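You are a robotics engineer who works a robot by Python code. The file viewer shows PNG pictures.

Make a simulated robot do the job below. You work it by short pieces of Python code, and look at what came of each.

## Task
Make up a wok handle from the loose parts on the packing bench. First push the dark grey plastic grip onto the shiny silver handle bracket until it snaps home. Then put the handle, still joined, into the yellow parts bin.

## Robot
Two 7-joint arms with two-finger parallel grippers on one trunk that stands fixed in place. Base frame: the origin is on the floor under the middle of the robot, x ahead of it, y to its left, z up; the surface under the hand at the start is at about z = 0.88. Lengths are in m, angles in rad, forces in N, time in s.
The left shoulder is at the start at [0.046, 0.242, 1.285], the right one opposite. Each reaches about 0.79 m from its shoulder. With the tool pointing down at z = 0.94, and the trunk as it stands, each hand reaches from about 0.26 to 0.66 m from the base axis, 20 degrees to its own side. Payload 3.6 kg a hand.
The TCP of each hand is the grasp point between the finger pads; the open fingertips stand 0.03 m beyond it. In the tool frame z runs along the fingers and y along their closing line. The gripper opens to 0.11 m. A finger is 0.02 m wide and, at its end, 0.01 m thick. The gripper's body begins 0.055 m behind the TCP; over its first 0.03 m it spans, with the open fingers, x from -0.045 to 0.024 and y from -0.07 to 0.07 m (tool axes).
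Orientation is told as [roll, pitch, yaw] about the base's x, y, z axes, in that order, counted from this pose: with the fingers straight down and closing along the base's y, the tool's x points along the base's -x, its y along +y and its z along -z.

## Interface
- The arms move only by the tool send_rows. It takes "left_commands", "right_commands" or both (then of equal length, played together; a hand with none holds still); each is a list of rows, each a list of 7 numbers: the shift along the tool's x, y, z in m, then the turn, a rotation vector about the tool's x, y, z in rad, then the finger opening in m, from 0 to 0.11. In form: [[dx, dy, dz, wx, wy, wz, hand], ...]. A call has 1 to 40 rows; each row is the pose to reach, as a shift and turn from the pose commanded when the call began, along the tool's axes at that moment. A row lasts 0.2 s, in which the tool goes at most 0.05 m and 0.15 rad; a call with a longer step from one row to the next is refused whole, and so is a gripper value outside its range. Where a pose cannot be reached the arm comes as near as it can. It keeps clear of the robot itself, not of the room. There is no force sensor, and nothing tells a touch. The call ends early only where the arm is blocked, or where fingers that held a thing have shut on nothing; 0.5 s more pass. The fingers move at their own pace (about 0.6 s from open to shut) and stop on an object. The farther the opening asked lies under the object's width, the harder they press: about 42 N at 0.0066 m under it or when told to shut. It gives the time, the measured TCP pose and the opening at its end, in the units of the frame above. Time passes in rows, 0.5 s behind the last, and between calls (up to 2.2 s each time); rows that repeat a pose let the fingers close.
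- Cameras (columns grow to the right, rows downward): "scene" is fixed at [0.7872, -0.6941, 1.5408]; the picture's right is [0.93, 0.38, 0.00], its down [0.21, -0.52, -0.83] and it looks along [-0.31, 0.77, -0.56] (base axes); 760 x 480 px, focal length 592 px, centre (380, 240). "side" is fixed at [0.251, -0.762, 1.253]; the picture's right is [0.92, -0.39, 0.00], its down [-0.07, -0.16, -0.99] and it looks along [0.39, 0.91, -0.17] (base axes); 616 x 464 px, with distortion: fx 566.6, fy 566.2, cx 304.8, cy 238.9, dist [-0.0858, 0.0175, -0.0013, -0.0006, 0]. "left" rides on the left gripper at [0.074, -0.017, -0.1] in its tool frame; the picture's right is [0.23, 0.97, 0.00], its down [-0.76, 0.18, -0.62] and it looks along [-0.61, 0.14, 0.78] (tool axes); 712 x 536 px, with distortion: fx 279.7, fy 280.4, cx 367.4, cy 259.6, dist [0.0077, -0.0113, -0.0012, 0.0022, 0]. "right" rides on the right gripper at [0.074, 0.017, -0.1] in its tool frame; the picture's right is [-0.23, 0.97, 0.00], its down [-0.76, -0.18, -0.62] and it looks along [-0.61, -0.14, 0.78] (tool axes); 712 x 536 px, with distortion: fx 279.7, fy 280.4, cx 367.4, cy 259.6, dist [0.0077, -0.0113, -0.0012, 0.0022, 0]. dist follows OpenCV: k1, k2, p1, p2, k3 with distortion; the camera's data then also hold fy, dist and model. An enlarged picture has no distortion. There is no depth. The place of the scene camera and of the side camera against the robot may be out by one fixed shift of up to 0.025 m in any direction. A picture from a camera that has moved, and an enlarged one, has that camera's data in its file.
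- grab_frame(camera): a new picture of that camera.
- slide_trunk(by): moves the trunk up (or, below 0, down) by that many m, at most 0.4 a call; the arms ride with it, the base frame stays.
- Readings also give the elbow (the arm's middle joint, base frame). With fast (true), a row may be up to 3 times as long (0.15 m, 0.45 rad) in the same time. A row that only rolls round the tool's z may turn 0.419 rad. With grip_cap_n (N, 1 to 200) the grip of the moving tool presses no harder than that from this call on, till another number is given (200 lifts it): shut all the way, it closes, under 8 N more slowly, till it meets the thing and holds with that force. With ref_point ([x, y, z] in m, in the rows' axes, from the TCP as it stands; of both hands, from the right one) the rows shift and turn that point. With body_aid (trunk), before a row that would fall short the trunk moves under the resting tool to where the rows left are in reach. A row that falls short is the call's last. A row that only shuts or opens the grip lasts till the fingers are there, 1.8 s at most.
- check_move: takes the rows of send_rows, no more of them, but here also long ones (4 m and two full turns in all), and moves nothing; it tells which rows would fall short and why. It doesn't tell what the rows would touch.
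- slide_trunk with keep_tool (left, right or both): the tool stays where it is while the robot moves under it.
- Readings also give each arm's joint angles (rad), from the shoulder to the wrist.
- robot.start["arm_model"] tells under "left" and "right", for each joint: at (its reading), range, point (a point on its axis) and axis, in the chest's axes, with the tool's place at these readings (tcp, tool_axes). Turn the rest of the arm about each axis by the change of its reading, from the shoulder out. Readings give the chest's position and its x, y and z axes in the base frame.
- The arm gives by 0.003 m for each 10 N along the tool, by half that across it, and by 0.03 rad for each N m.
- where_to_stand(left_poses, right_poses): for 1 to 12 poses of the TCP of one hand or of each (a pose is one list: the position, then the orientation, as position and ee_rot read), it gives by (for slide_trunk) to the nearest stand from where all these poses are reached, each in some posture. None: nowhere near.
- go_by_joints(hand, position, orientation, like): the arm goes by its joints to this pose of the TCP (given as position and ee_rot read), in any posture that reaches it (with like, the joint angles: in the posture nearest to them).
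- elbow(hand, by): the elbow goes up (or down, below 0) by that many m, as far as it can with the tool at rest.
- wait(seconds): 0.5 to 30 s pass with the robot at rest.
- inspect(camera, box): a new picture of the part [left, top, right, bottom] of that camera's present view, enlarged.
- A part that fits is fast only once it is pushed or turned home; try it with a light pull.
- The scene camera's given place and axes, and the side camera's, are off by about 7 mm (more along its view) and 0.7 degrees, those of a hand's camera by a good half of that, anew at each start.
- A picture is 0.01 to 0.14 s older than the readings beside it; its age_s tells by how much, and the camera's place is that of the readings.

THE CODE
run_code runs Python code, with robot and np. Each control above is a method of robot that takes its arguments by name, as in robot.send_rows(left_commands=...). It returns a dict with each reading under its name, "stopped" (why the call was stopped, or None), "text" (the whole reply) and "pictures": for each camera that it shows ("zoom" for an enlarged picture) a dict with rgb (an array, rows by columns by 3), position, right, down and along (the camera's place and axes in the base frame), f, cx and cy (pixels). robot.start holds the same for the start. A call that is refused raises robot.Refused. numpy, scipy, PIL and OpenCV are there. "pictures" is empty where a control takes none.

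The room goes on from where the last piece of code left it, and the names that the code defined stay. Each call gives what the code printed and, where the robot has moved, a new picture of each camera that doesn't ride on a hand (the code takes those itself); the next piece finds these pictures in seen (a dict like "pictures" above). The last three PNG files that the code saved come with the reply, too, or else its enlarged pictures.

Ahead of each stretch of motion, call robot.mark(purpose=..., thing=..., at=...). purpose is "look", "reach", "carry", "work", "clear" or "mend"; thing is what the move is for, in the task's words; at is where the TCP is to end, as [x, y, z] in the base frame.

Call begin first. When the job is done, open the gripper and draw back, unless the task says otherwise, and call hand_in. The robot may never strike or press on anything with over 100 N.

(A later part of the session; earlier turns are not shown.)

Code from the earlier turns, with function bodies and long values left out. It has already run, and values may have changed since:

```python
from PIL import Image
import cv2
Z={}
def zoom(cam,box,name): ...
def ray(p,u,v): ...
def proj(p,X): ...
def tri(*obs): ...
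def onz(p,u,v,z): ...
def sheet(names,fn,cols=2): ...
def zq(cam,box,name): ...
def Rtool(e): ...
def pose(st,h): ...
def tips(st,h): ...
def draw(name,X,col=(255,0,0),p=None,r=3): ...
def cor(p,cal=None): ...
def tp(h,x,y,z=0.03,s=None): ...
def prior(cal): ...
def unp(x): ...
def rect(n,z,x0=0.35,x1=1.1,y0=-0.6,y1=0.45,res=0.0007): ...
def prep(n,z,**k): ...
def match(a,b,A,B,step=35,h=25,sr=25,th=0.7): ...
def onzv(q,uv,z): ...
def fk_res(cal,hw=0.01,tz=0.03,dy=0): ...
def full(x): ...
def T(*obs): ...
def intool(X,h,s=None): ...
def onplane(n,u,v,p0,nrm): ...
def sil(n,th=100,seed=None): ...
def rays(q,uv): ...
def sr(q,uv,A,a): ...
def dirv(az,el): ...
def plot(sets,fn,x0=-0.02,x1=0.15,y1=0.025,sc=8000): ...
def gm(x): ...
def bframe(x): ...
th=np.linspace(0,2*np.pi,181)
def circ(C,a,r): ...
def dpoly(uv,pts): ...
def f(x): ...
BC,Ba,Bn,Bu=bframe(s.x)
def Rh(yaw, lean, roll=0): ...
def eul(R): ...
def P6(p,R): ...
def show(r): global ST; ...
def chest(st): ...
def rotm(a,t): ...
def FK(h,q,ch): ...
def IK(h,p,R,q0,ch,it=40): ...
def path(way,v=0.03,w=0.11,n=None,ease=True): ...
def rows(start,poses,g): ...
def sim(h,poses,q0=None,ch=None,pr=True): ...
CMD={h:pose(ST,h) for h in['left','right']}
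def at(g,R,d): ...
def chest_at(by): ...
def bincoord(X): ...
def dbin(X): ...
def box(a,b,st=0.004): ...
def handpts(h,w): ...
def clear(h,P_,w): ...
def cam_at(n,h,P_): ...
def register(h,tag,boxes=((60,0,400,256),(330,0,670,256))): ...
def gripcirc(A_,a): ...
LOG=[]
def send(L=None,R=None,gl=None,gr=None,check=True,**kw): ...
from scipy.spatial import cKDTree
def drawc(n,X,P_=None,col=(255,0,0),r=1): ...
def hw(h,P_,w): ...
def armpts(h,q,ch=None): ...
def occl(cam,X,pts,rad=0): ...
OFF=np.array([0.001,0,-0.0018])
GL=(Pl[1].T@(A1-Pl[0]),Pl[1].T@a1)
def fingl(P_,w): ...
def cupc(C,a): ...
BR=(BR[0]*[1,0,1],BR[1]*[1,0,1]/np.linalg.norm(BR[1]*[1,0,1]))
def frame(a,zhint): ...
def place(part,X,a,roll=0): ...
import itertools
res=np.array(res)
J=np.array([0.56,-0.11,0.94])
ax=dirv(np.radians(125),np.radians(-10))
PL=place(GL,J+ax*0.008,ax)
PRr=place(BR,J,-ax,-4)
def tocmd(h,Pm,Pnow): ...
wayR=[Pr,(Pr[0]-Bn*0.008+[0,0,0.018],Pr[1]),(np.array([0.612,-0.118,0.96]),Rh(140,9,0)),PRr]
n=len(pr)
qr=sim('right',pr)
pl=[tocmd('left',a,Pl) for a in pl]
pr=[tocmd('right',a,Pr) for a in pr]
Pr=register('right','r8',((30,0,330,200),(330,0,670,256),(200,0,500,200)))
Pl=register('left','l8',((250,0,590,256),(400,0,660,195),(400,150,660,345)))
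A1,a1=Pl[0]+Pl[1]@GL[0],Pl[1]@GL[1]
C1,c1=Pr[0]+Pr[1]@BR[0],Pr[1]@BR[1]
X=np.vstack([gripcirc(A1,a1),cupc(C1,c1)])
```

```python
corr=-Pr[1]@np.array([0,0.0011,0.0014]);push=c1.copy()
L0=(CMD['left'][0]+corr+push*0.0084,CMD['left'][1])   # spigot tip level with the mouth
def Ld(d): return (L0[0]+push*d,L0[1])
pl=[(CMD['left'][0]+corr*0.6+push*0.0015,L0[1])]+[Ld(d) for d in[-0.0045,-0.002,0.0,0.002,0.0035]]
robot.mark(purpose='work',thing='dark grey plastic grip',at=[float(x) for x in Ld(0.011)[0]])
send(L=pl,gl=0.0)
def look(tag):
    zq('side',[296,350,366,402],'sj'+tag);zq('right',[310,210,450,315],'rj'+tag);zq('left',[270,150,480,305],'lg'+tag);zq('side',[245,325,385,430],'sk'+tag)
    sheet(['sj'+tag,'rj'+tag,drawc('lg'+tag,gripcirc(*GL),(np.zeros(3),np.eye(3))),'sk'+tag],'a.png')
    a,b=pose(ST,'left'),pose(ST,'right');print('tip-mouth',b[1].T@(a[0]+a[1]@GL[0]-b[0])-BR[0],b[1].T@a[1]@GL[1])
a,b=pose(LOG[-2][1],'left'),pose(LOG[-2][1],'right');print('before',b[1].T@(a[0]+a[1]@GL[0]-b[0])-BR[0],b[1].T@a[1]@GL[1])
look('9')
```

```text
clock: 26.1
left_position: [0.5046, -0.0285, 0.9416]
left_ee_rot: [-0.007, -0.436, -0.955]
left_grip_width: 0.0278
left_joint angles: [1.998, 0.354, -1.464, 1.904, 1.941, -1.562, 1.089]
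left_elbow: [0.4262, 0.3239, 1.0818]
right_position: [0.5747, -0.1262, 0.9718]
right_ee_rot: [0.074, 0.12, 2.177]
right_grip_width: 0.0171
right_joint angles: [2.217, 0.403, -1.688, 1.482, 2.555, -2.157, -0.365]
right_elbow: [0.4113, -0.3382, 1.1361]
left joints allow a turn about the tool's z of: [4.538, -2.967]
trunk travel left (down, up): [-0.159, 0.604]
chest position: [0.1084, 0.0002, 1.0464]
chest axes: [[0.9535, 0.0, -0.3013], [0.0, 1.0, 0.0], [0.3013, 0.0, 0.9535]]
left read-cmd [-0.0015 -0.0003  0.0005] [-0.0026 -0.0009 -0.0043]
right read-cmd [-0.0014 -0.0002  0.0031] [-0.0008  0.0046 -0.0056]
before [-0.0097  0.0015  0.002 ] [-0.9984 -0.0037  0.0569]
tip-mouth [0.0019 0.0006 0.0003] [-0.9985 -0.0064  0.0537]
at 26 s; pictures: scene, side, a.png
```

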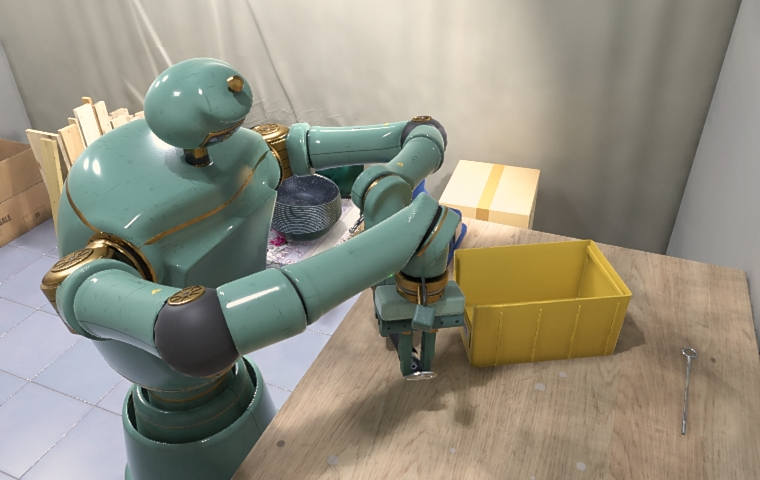

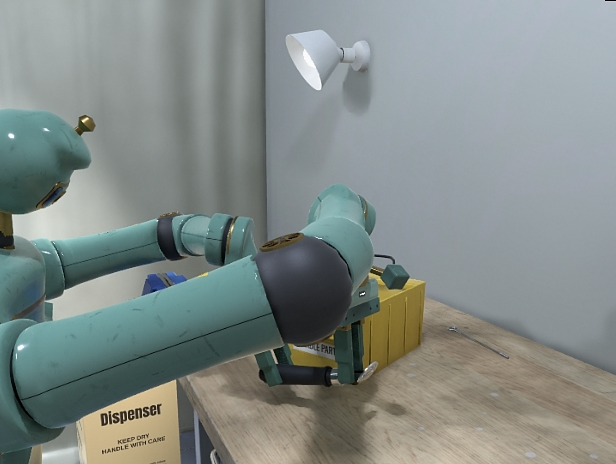

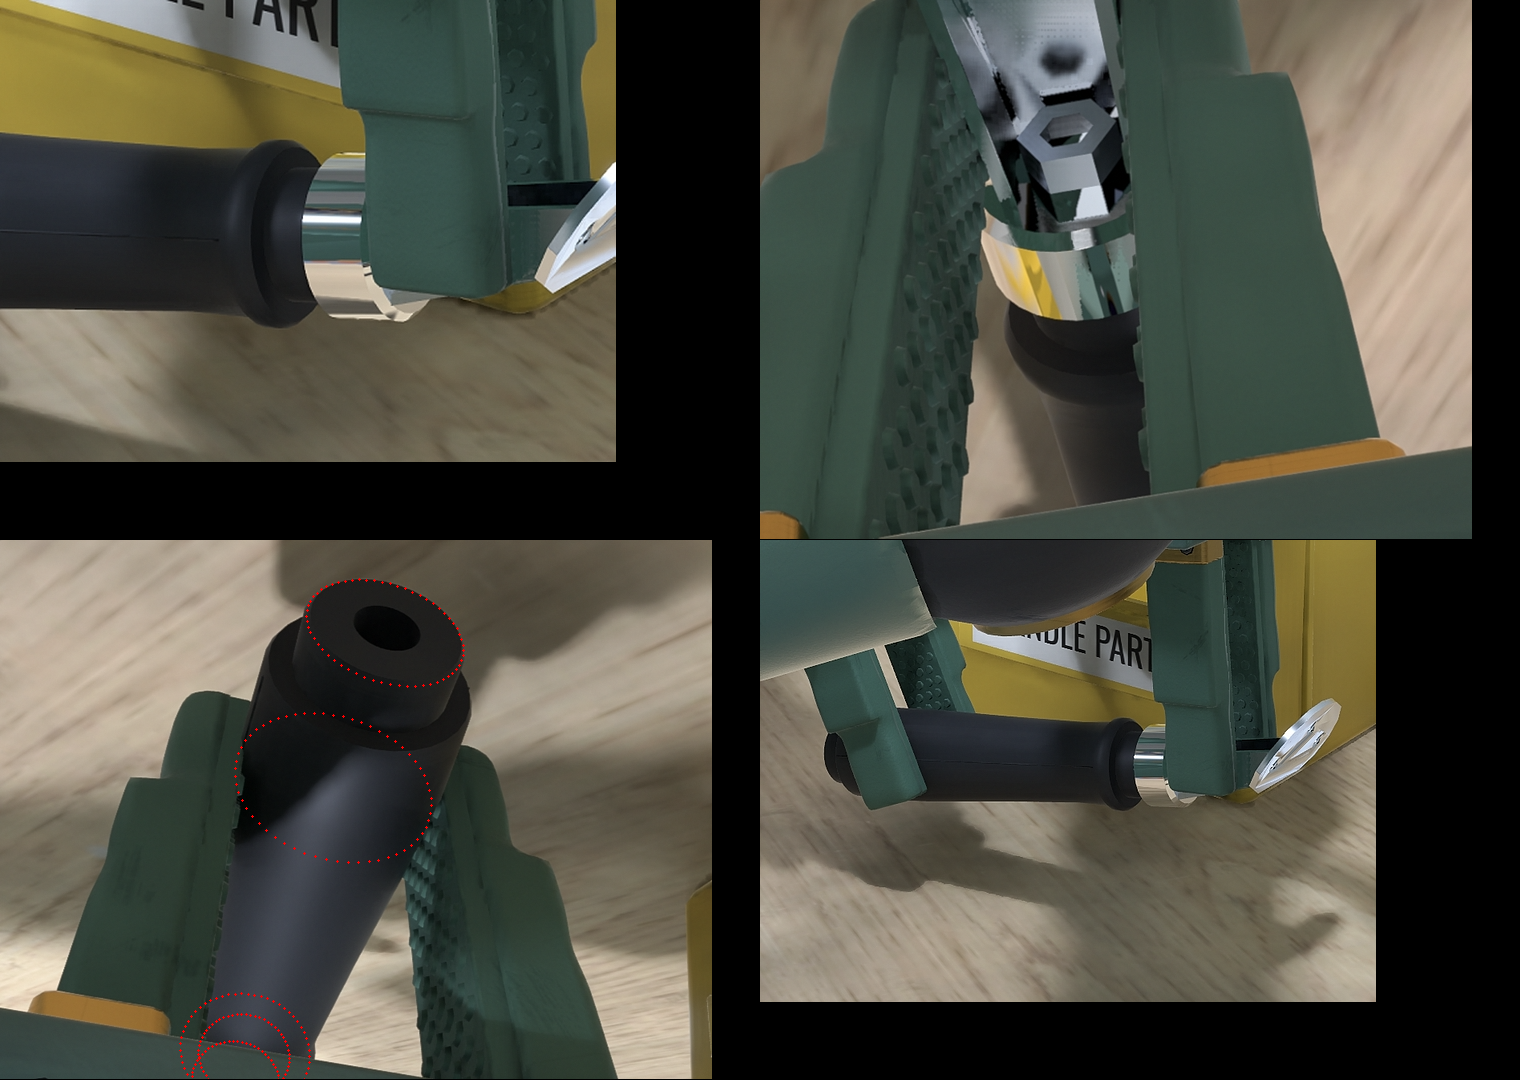

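```python
send(L=[Ld(d) for d in np.linspace(0.0035,0.016,7)[1:]],gl=0.0)
look('10')
```

```text
clock: 27.5
left_position: [0.5102, -0.0383, 0.944]
left_ee_rot: [-0.006, -0.432, -0.955]
left_grip_width: 0.0278
left_joint angles: [1.988, 0.321, -1.447, 1.857, 1.948, -1.588, 1.08]
left_elbow: [0.4314, 0.3128, 1.079]
right_position: [0.5768, -0.1293, 0.9705]
right_ee_rot: [0.074, 0.127, 2.178]
right_grip_width: 0.0171
right_joint angles: [2.217, 0.405, -1.689, 1.478, 2.552, -2.164, -0.367]
right_elbow: [0.4098, -0.3393, 1.1368]
left joints allow a turn about the tool's z of: [4.538, -2.793]
trunk travel left (down, up): [-0.159, 0.604]
chest position: [0.1083, 0.0001, 1.0465]
chest axes: [[0.9536, 0.0, -0.3012], [0.0, 1.0, 0.0002], [0.3012, -0.0001, 0.9536]]
left read-cmd [-0.0029 -0.      0.0008] [ 0.0012  0.0007 -0.0039]
right read-cmd [ 0.0007 -0.0033  0.0018] [-0.0065  0.0006 -0.0046]
tip-mouth [ 0.0095  0.0017 -0.0021] [-0.9991 -0.0063  0.0427]
at 27 s; pictures: scene, side, a.png
```

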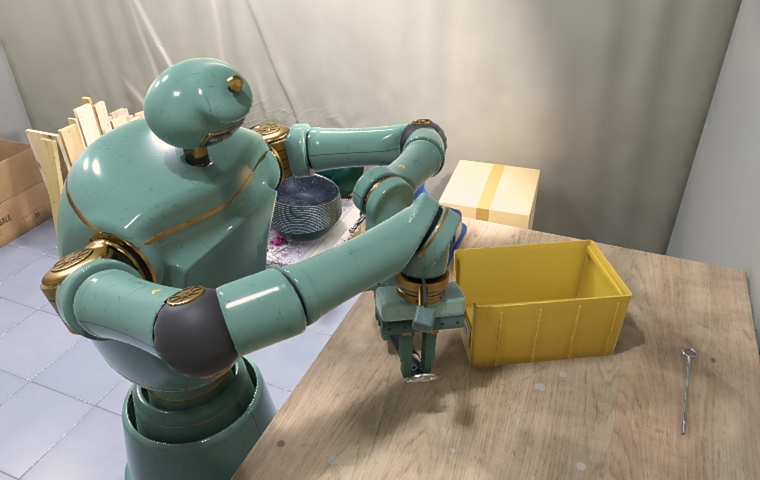

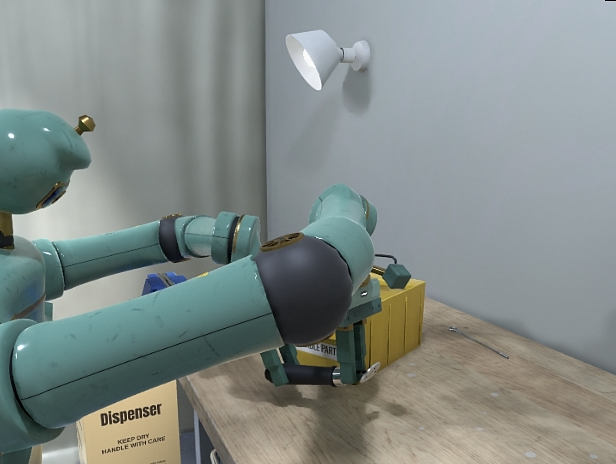

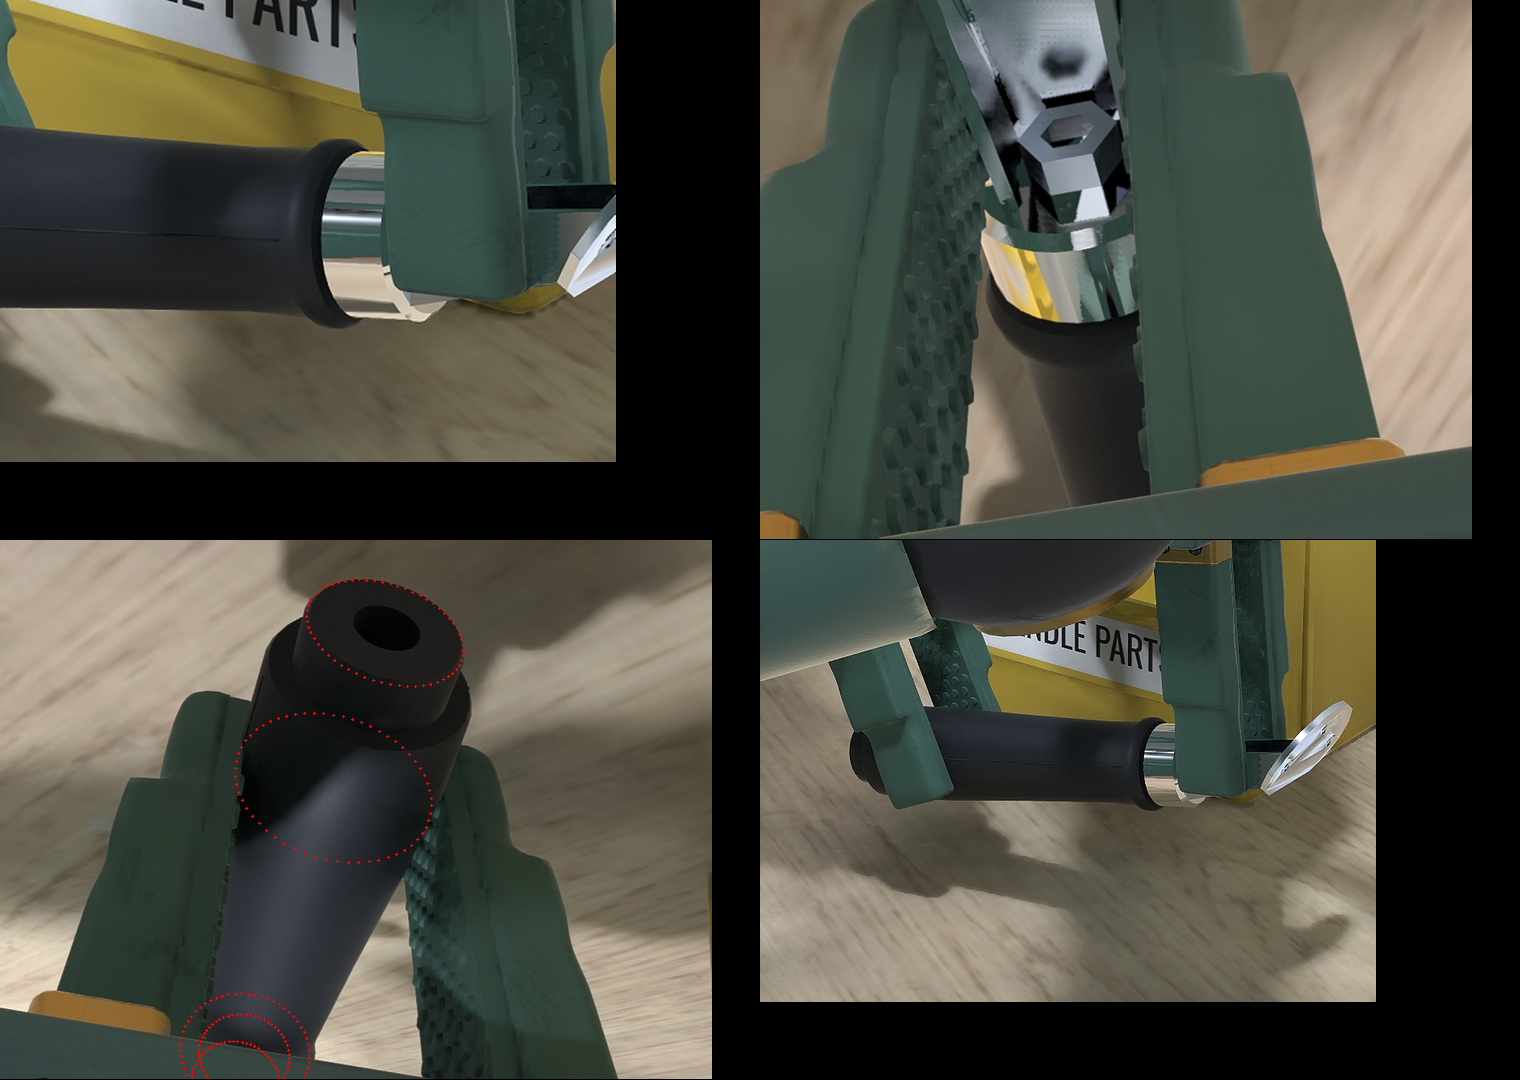

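```python
def crop(n,b,s=3,g=0.5):
    im=(255*(Z[n]['rgb'][b[1]:b[3],b[0]:b[2]]/255.)**g).astype(np.uint8);return cv2.resize(im,None,fx=s,fy=s,interpolation=cv2.INTER_CUBIC)
Image.fromarray(np.vstack([np.hstack([crop('sj9',(200,120,420,340)),crop('sj10',(220,120,440,340))]),np.hstack([crop('rj9',(190,210,410,430)),crop('rj10',(190,210,410,430))])])).save('a.png')
print(proj(cor('sj9'),[C1,C1+c1*0.001]),[proj(cor('sj9'),circ(C1,c1,r))[:,0].min() for r in(.0101,.0127,.0143)])
```

```text
[[341.8543 233.8887]
 [347.3613 234.1974]] [np.float64(309.57455172562993), np.float64(301.1512182726489), np.float64(295.94413205245223)]
at 27 s; pictures: a.png
```

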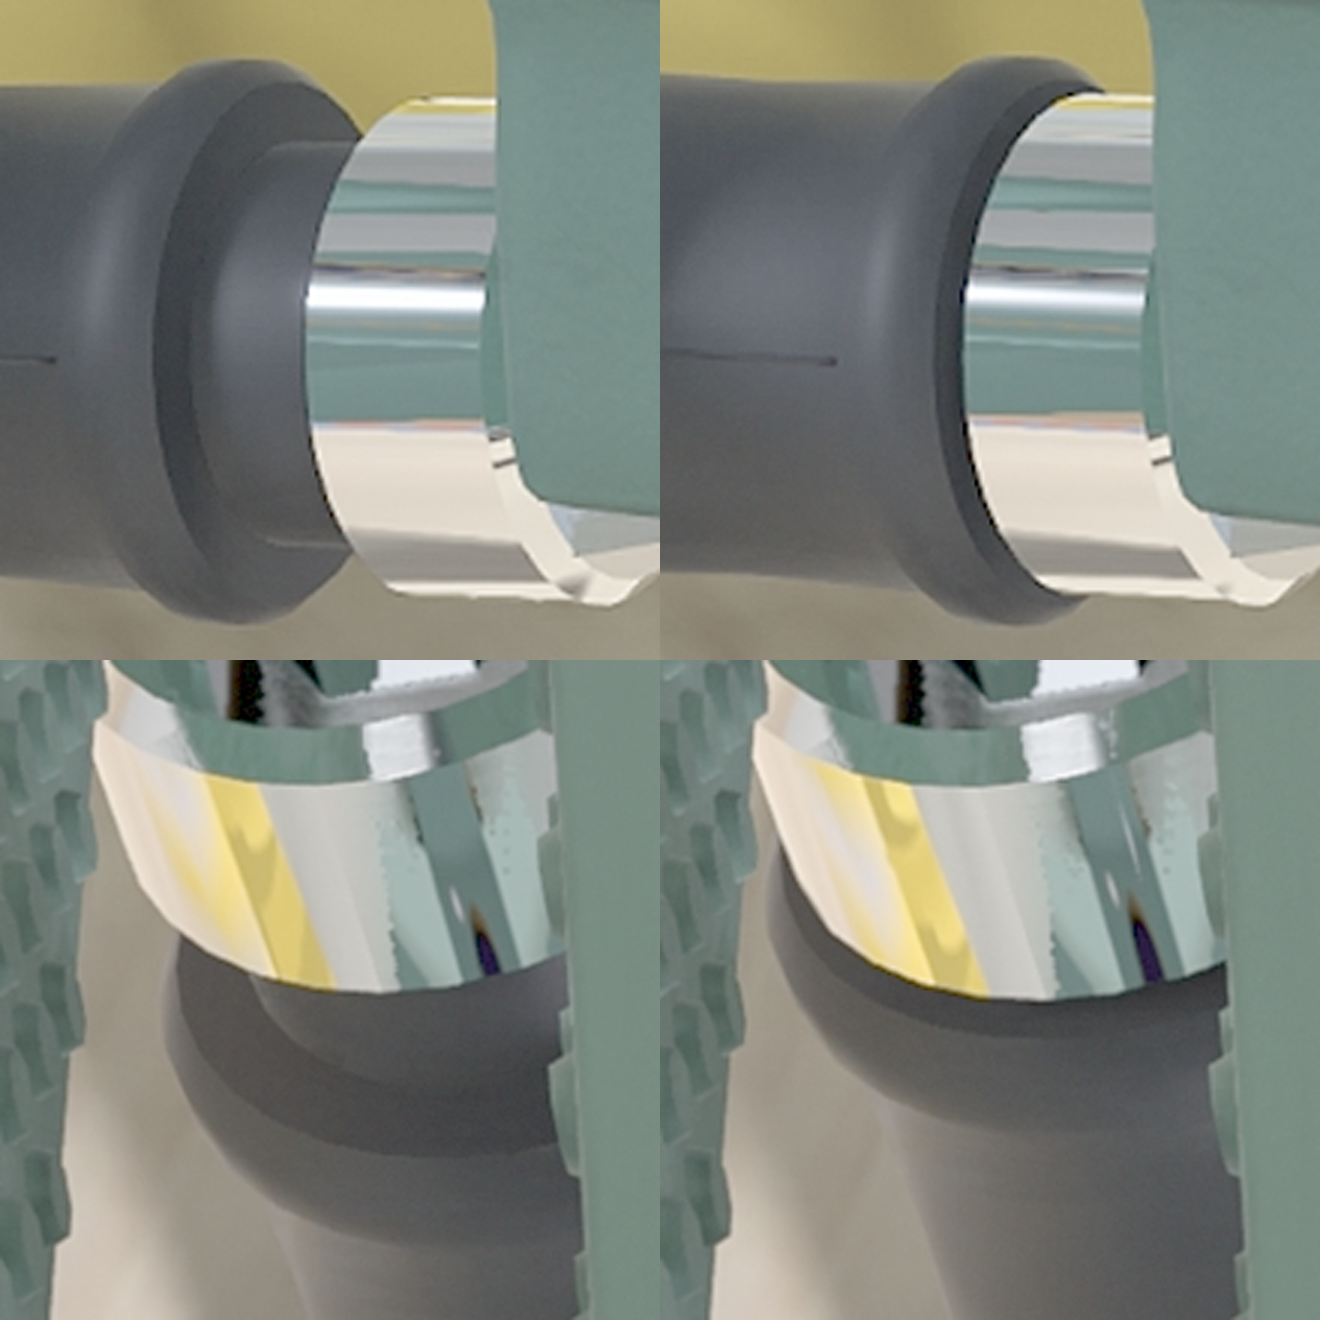

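```python
send(L=[Ld(d) for d in[0.0178,0.0195,0.021]],gl=0.0)
look('11')
Image.fromarray(np.vstack([np.hstack([crop('sj10',(220,120,440,340)),crop('sj11',(235,120,455,340))]),np.hstack([crop('rj10',(190,210,410,430)),crop('rj11',(190,210,410,430))])])).save('b.png')
```

```text
clock: 28.3
left_position: [0.5134, -0.0406, 0.9449]
left_ee_rot: [-0.006, -0.432, -0.959]
left_grip_width: 0.0278
left_joint angles: [1.986, 0.312, -1.445, 1.841, 1.948, -1.588, 1.068]
left_elbow: [0.4352, 0.3103, 1.0764]
right_position: [0.5782, -0.131, 0.9701]
right_ee_rot: [0.075, 0.141, 2.177]
right_grip_width: 0.0171
right_joint angles: [2.218, 0.407, -1.693, 1.477, 2.543, -2.169, -0.367]
right_elbow: [0.4098, -0.3393, 1.1368]
left joints allow a turn about the tool's z of: [4.538, -2.793]
trunk travel left (down, up): [-0.159, 0.604]
chest position: [0.1084, 0.0, 1.0465]
chest axes: [[0.9535, 0.0001, -0.3013], [0.0, 1.0, 0.0002], [0.3013, -0.0002, 0.9535]]
left read-cmd [-0.0025  0.0017  0.0009] [ 0.0012  0.0007 -0.0079]
right read-cmd [ 0.0021 -0.005   0.0014] [-0.0186 -0.0066 -0.0057]
tip-mouth [ 0.0108  0.001  -0.0035] [-0.9996 -0.0082  0.0285]
at 28 s; pictures: scene, side, a.png, b.png
```

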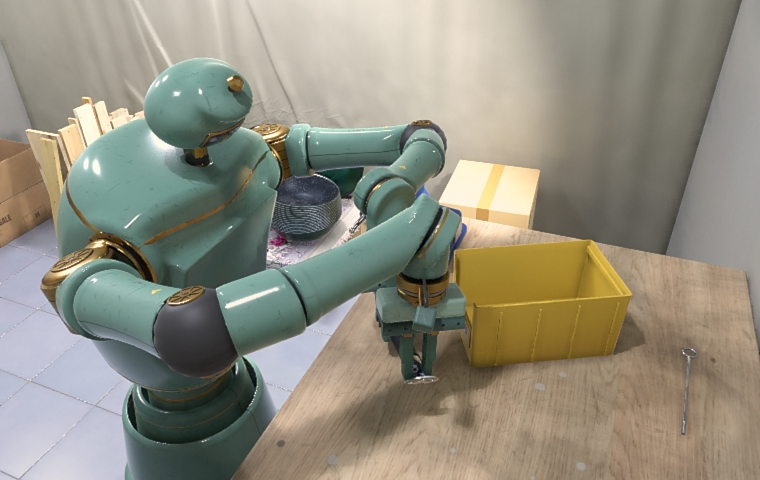

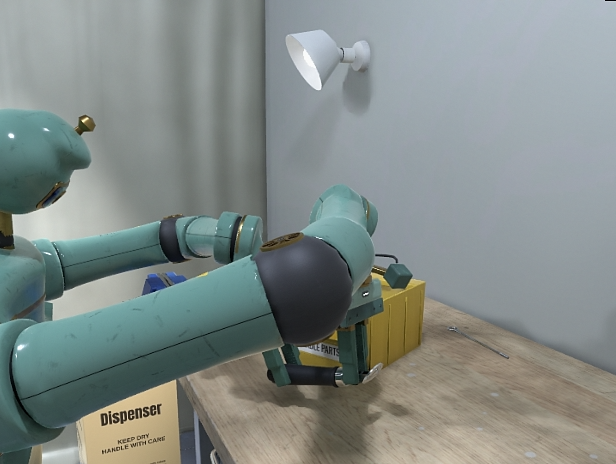

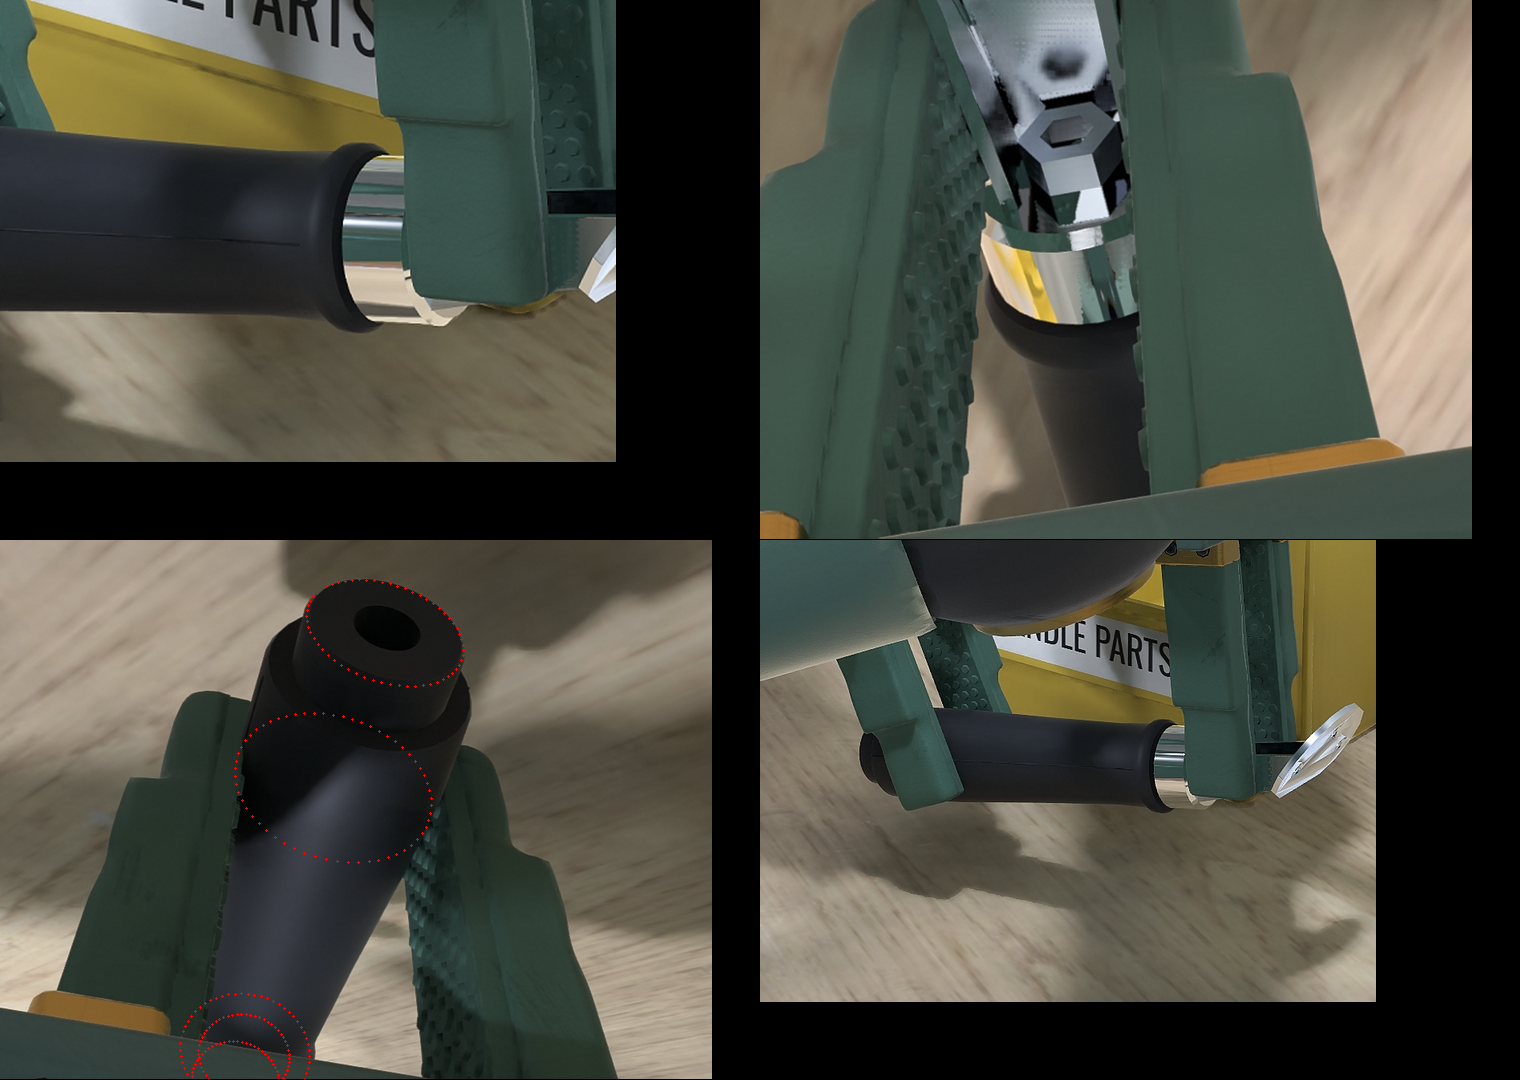

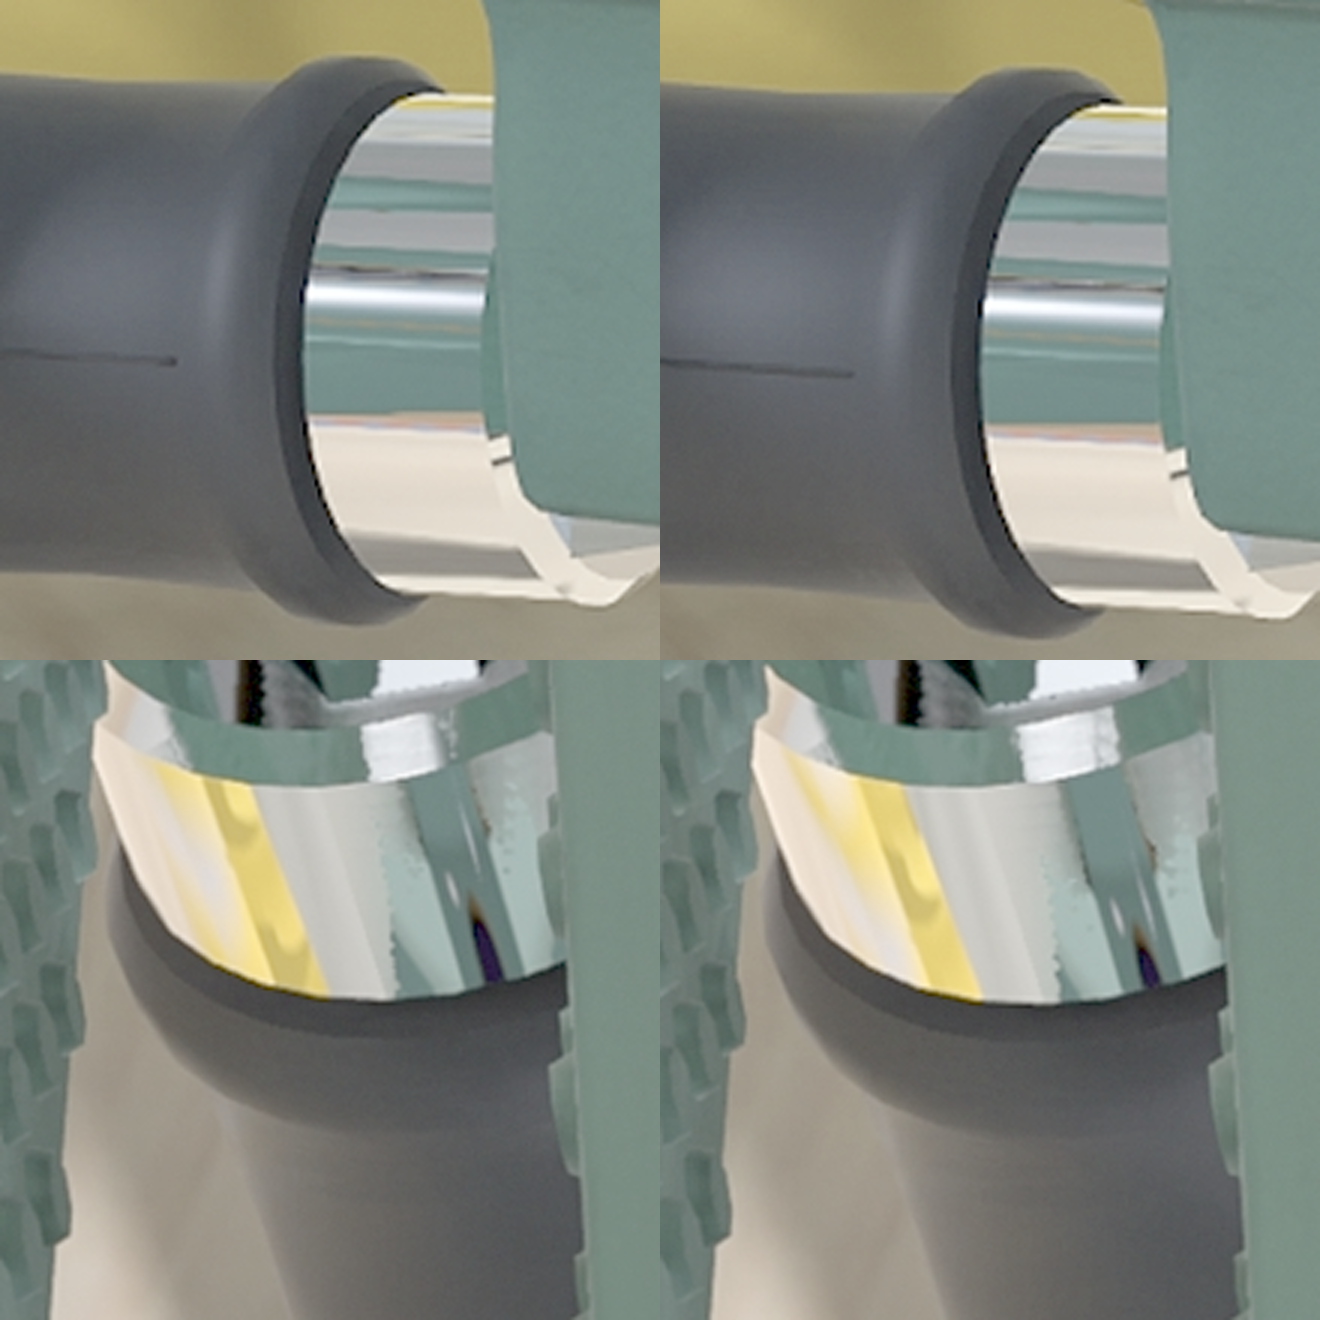

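```python
robot.mark(purpose='work',thing='dark grey plastic grip',at=[float(x) for x in Ld(0.0078)[0]])
send(L=[Ld(d) for d in[0.018,0.0145,0.0115,0.0095,0.0078]],gl=0.0)
look('12')
Image.fromarray(np.vstack([np.hstack([crop('sj10',(220,120,440,340)),crop('sj12',(200,120,420,340))]),np.hstack([crop('rj10',(190,210,410,430)),crop('rj12',(190,210,410,430))])])).save('b.png')
```

```text
clock: 29.6
left_position: [0.5077, -0.0334, 0.9449]
left_ee_rot: [-0.003, -0.433, -0.96]
left_grip_width: 0.0278
left_joint angles: [1.99, 0.337, -1.449, 1.88, 1.95, -1.587, 1.084]
left_elbow: [0.4287, 0.3214, 1.0762]
right_position: [0.5734, -0.1235, 0.9702]
right_ee_rot: [0.075, 0.118, 2.18]
right_grip_width: 0.0171
right_joint angles: [2.217, 0.4, -1.689, 1.482, 2.559, -2.157, -0.363]
right_elbow: [0.4084, -0.3363, 1.137]
left joints allow a turn about the tool's z of: [4.538, -2.967]
trunk travel left (down, up): [-0.159, 0.604]
chest position: [0.1083, 0.0002, 1.0465]
chest axes: [[0.9536, 0.0, -0.3012], [0.0, 1.0, 0.0], [0.3012, 0.0, 0.9536]]
left read-cmd [-0.0008 -0.0017  0.0031] [ 0.002  -0.0021 -0.0076]
right read-cmd [-0.0027  0.0025  0.0015] [ 0.0003  0.0066 -0.0027]
tip-mouth [ 0.0111  0.0019 -0.0031] [-0.9985 -0.0132  0.0522]
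at 30 s; pictures: scene, side, a.png, b.png
```

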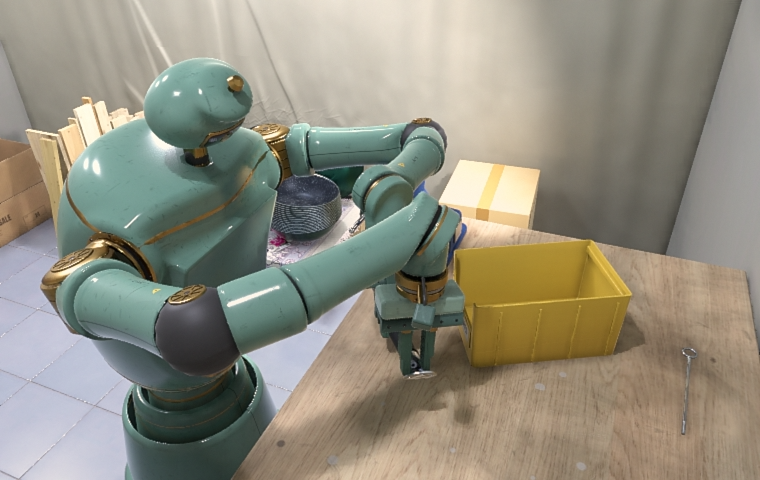

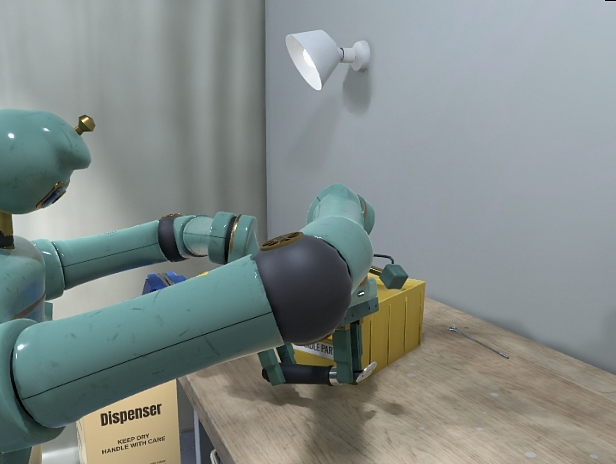

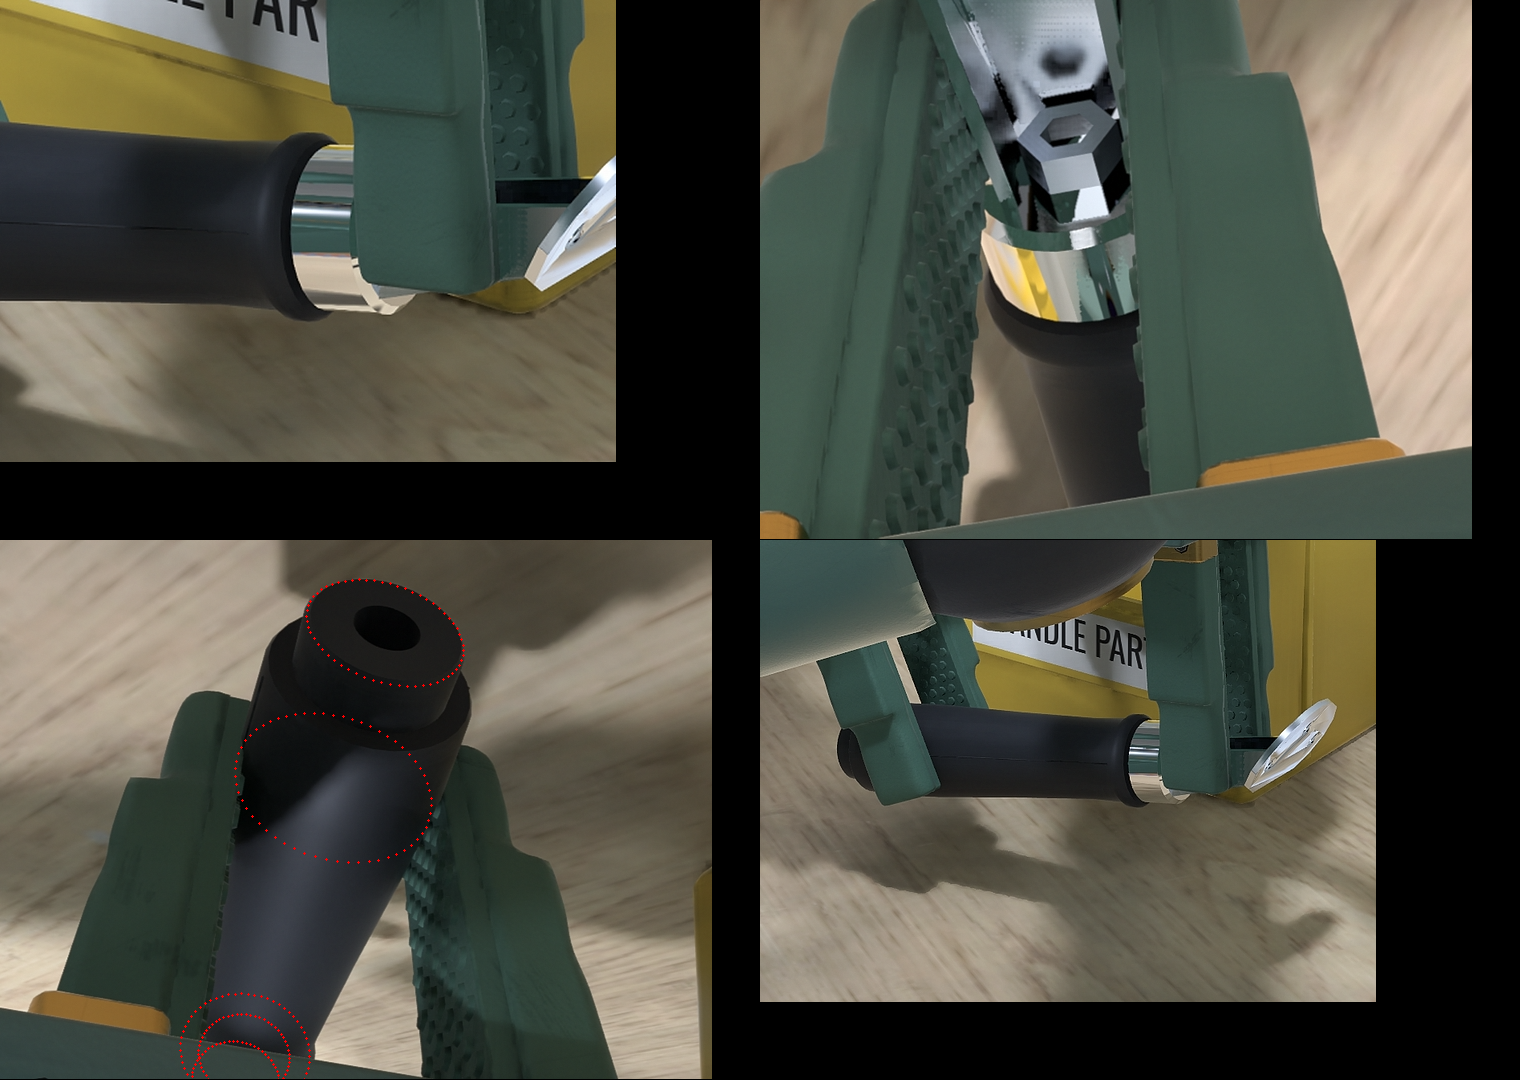

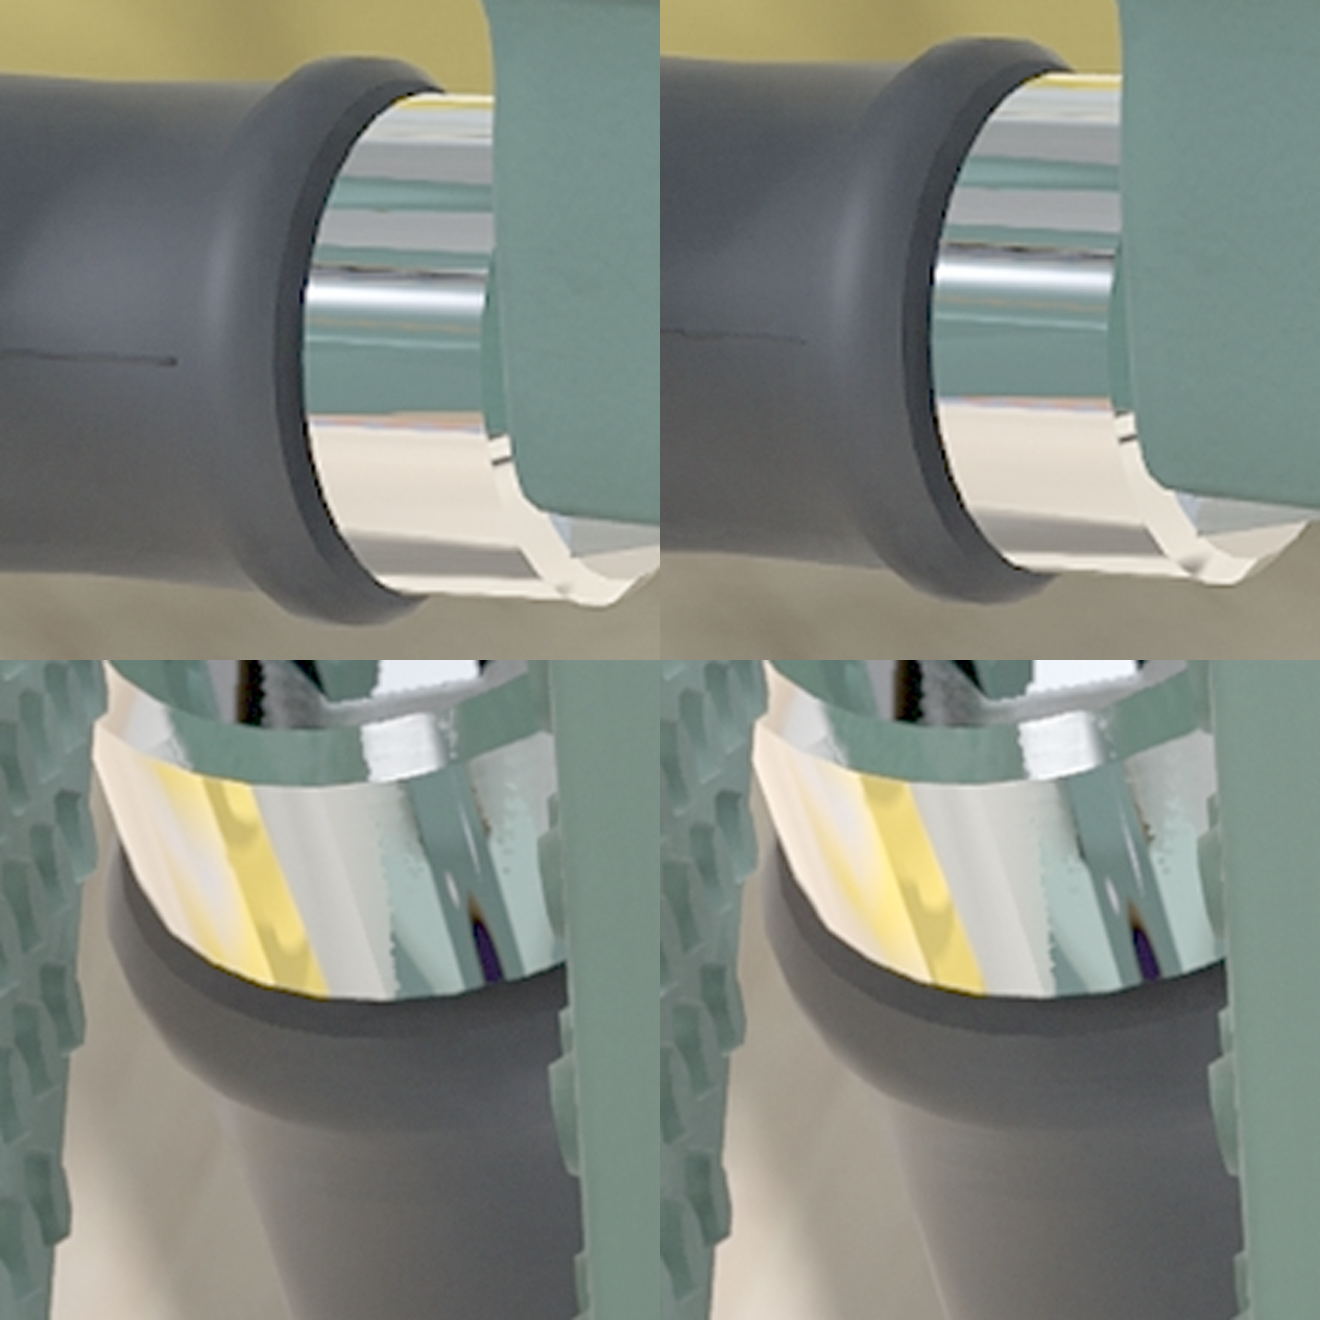

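```python
Pr=register('right','r12',((30,0,330,200),(330,0,670,256),(200,0,500,200)));Pl=register('left','l12',((250,0,590,256),(400,0,660,195),(400,150,660,345)))
C1,c1=Pr[0]+Pr[1]@BR[0],Pr[1]@BR[1];n1=Pr[1][:,1];u1=np.cross(n1,c1);u1*=np.sign(u1[2])
plate=np.array([C1+c1*(0.0515+0.012*np.sin(t))+n1*0.025*np.cos(t)+u1*(0.008+0.015*np.sin(t)) for t in th[::4]])
A1,a1=Pl[0]+Pl[1]@GL[0],Pl[1]@GL[1]
Hm=np.vstack([plate]+[circ(C1+c1*s,c1,r)[::10] for s,r in[(0,.0127),(.011,.0127),(.025,.011),(.04,.011)]]+[circ(A1+a1*s,a1,.015 if s<.121 else .0102)[::10] for s in np.linspace(.012,.128,15)])
HL_=(Hm-Pl[0])@Pl[1]
p,R=CMD['right']
end=(np.array([0.55,-0.28,1.04]),Rh(110,-5))
pr=path([CMD['right'],(p-R[:,2]*0.045,R),end],v=0.025)
for P_ in pr:
    print(round(cKDTree(hw('right',(P_[0]-OFF,P_[1]),0.065)).query(Hm)[0].min(),4),end=' ')
    assert cKDTree(hw('right',(P_[0]-OFF,P_[1]),0.065)).query(Hm)[0].min()>0.008
sim('right',pr)
robot.mark(purpose='clear',thing='shiny silver handle bracket',at=[float(x) for x in end[0]])
send(R=[CMD['right']]+pr,gr=0.065)
Pl=register('left','l13',((250,0,590,256),(400,0,660,195),(400,150,660,345)))
zq('scene',[345,295,485,395],'cj13');zq('left',[270,150,480,305],'lg13');zq('right',[250,170,490,340],'rj13');zq('side',[245,325,385,430],'sk13')
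sheet([drawc('cj13',Pl[0]+HL_@Pl[1].T),'rj13',drawc('lg13',gripcirc(*GL),(np.zeros(3),np.eye(3))),drawc('sk13',Pl[0]+HL_@Pl[1].T)],'a.png')
```

```text
reg right 106 [-0.0003 -0.0007  0.0016  0.0012  0.001  -0.0013] 0.04450865670634074
reg left 3 [-0.0006  0.0003  0.0006  0.0001  0.     -0.0003] 0.004989559483432188
0.0126 0.0201 0.0318 0.0342 0.0319 0.0303 0.031 0.0425 0.0701 0.0951 0.1043 right [ 2.43  0.81 -1.75  1.61  2.71 -2.28 -0.3 ] err 0.0 elbow [ 0.331 -0.447  1.16 ] 1.139
clock: 32.8
left_position: [0.5063, -0.0323, 0.9435]
left_ee_rot: [-0.006, -0.435, -0.954]
left_grip_width: 0.0278
left_joint angles: [1.988, 0.342, -1.447, 1.887, 1.944, -1.583, 1.087]
left_elbow: [0.4301, 0.3182, 1.078]
right_position: [0.5478, -0.2812, 1.0422]
right_ee_rot: [0.0, 0.086, 1.914]
right_grip_width: 0.0651
right_joint angles: [2.44, 0.813, -1.763, 1.614, 2.717, -2.285, -0.297]
right_elbow: [0.3316, -0.4472, 1.1611]
right joints allow a turn about the tool's z of: [3.84, -2.967]
trunk travel left (down, up): [-0.159, 0.604]
chest position: [0.1082, 0.0001, 1.0465]
chest axes: [[0.9536, 0.0001, -0.3011], [-0.0001, 1.0, 0.0002], [0.3011, -0.0001, 0.9536]]
left read-cmd [-0.0022 -0.0006  0.0017] [-0.0012 -0.0011 -0.0029]
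right read-cmd [-0.0022 -0.0012  0.0022] [ 0.0012  0.0004 -0.0059]
reg left 13 [ 0.0005 -0.0003  0.002  -0.0017  0.0038  0.006 ] 0.028079071391084315
at 33 s; pictures: scene, side, a.png
```

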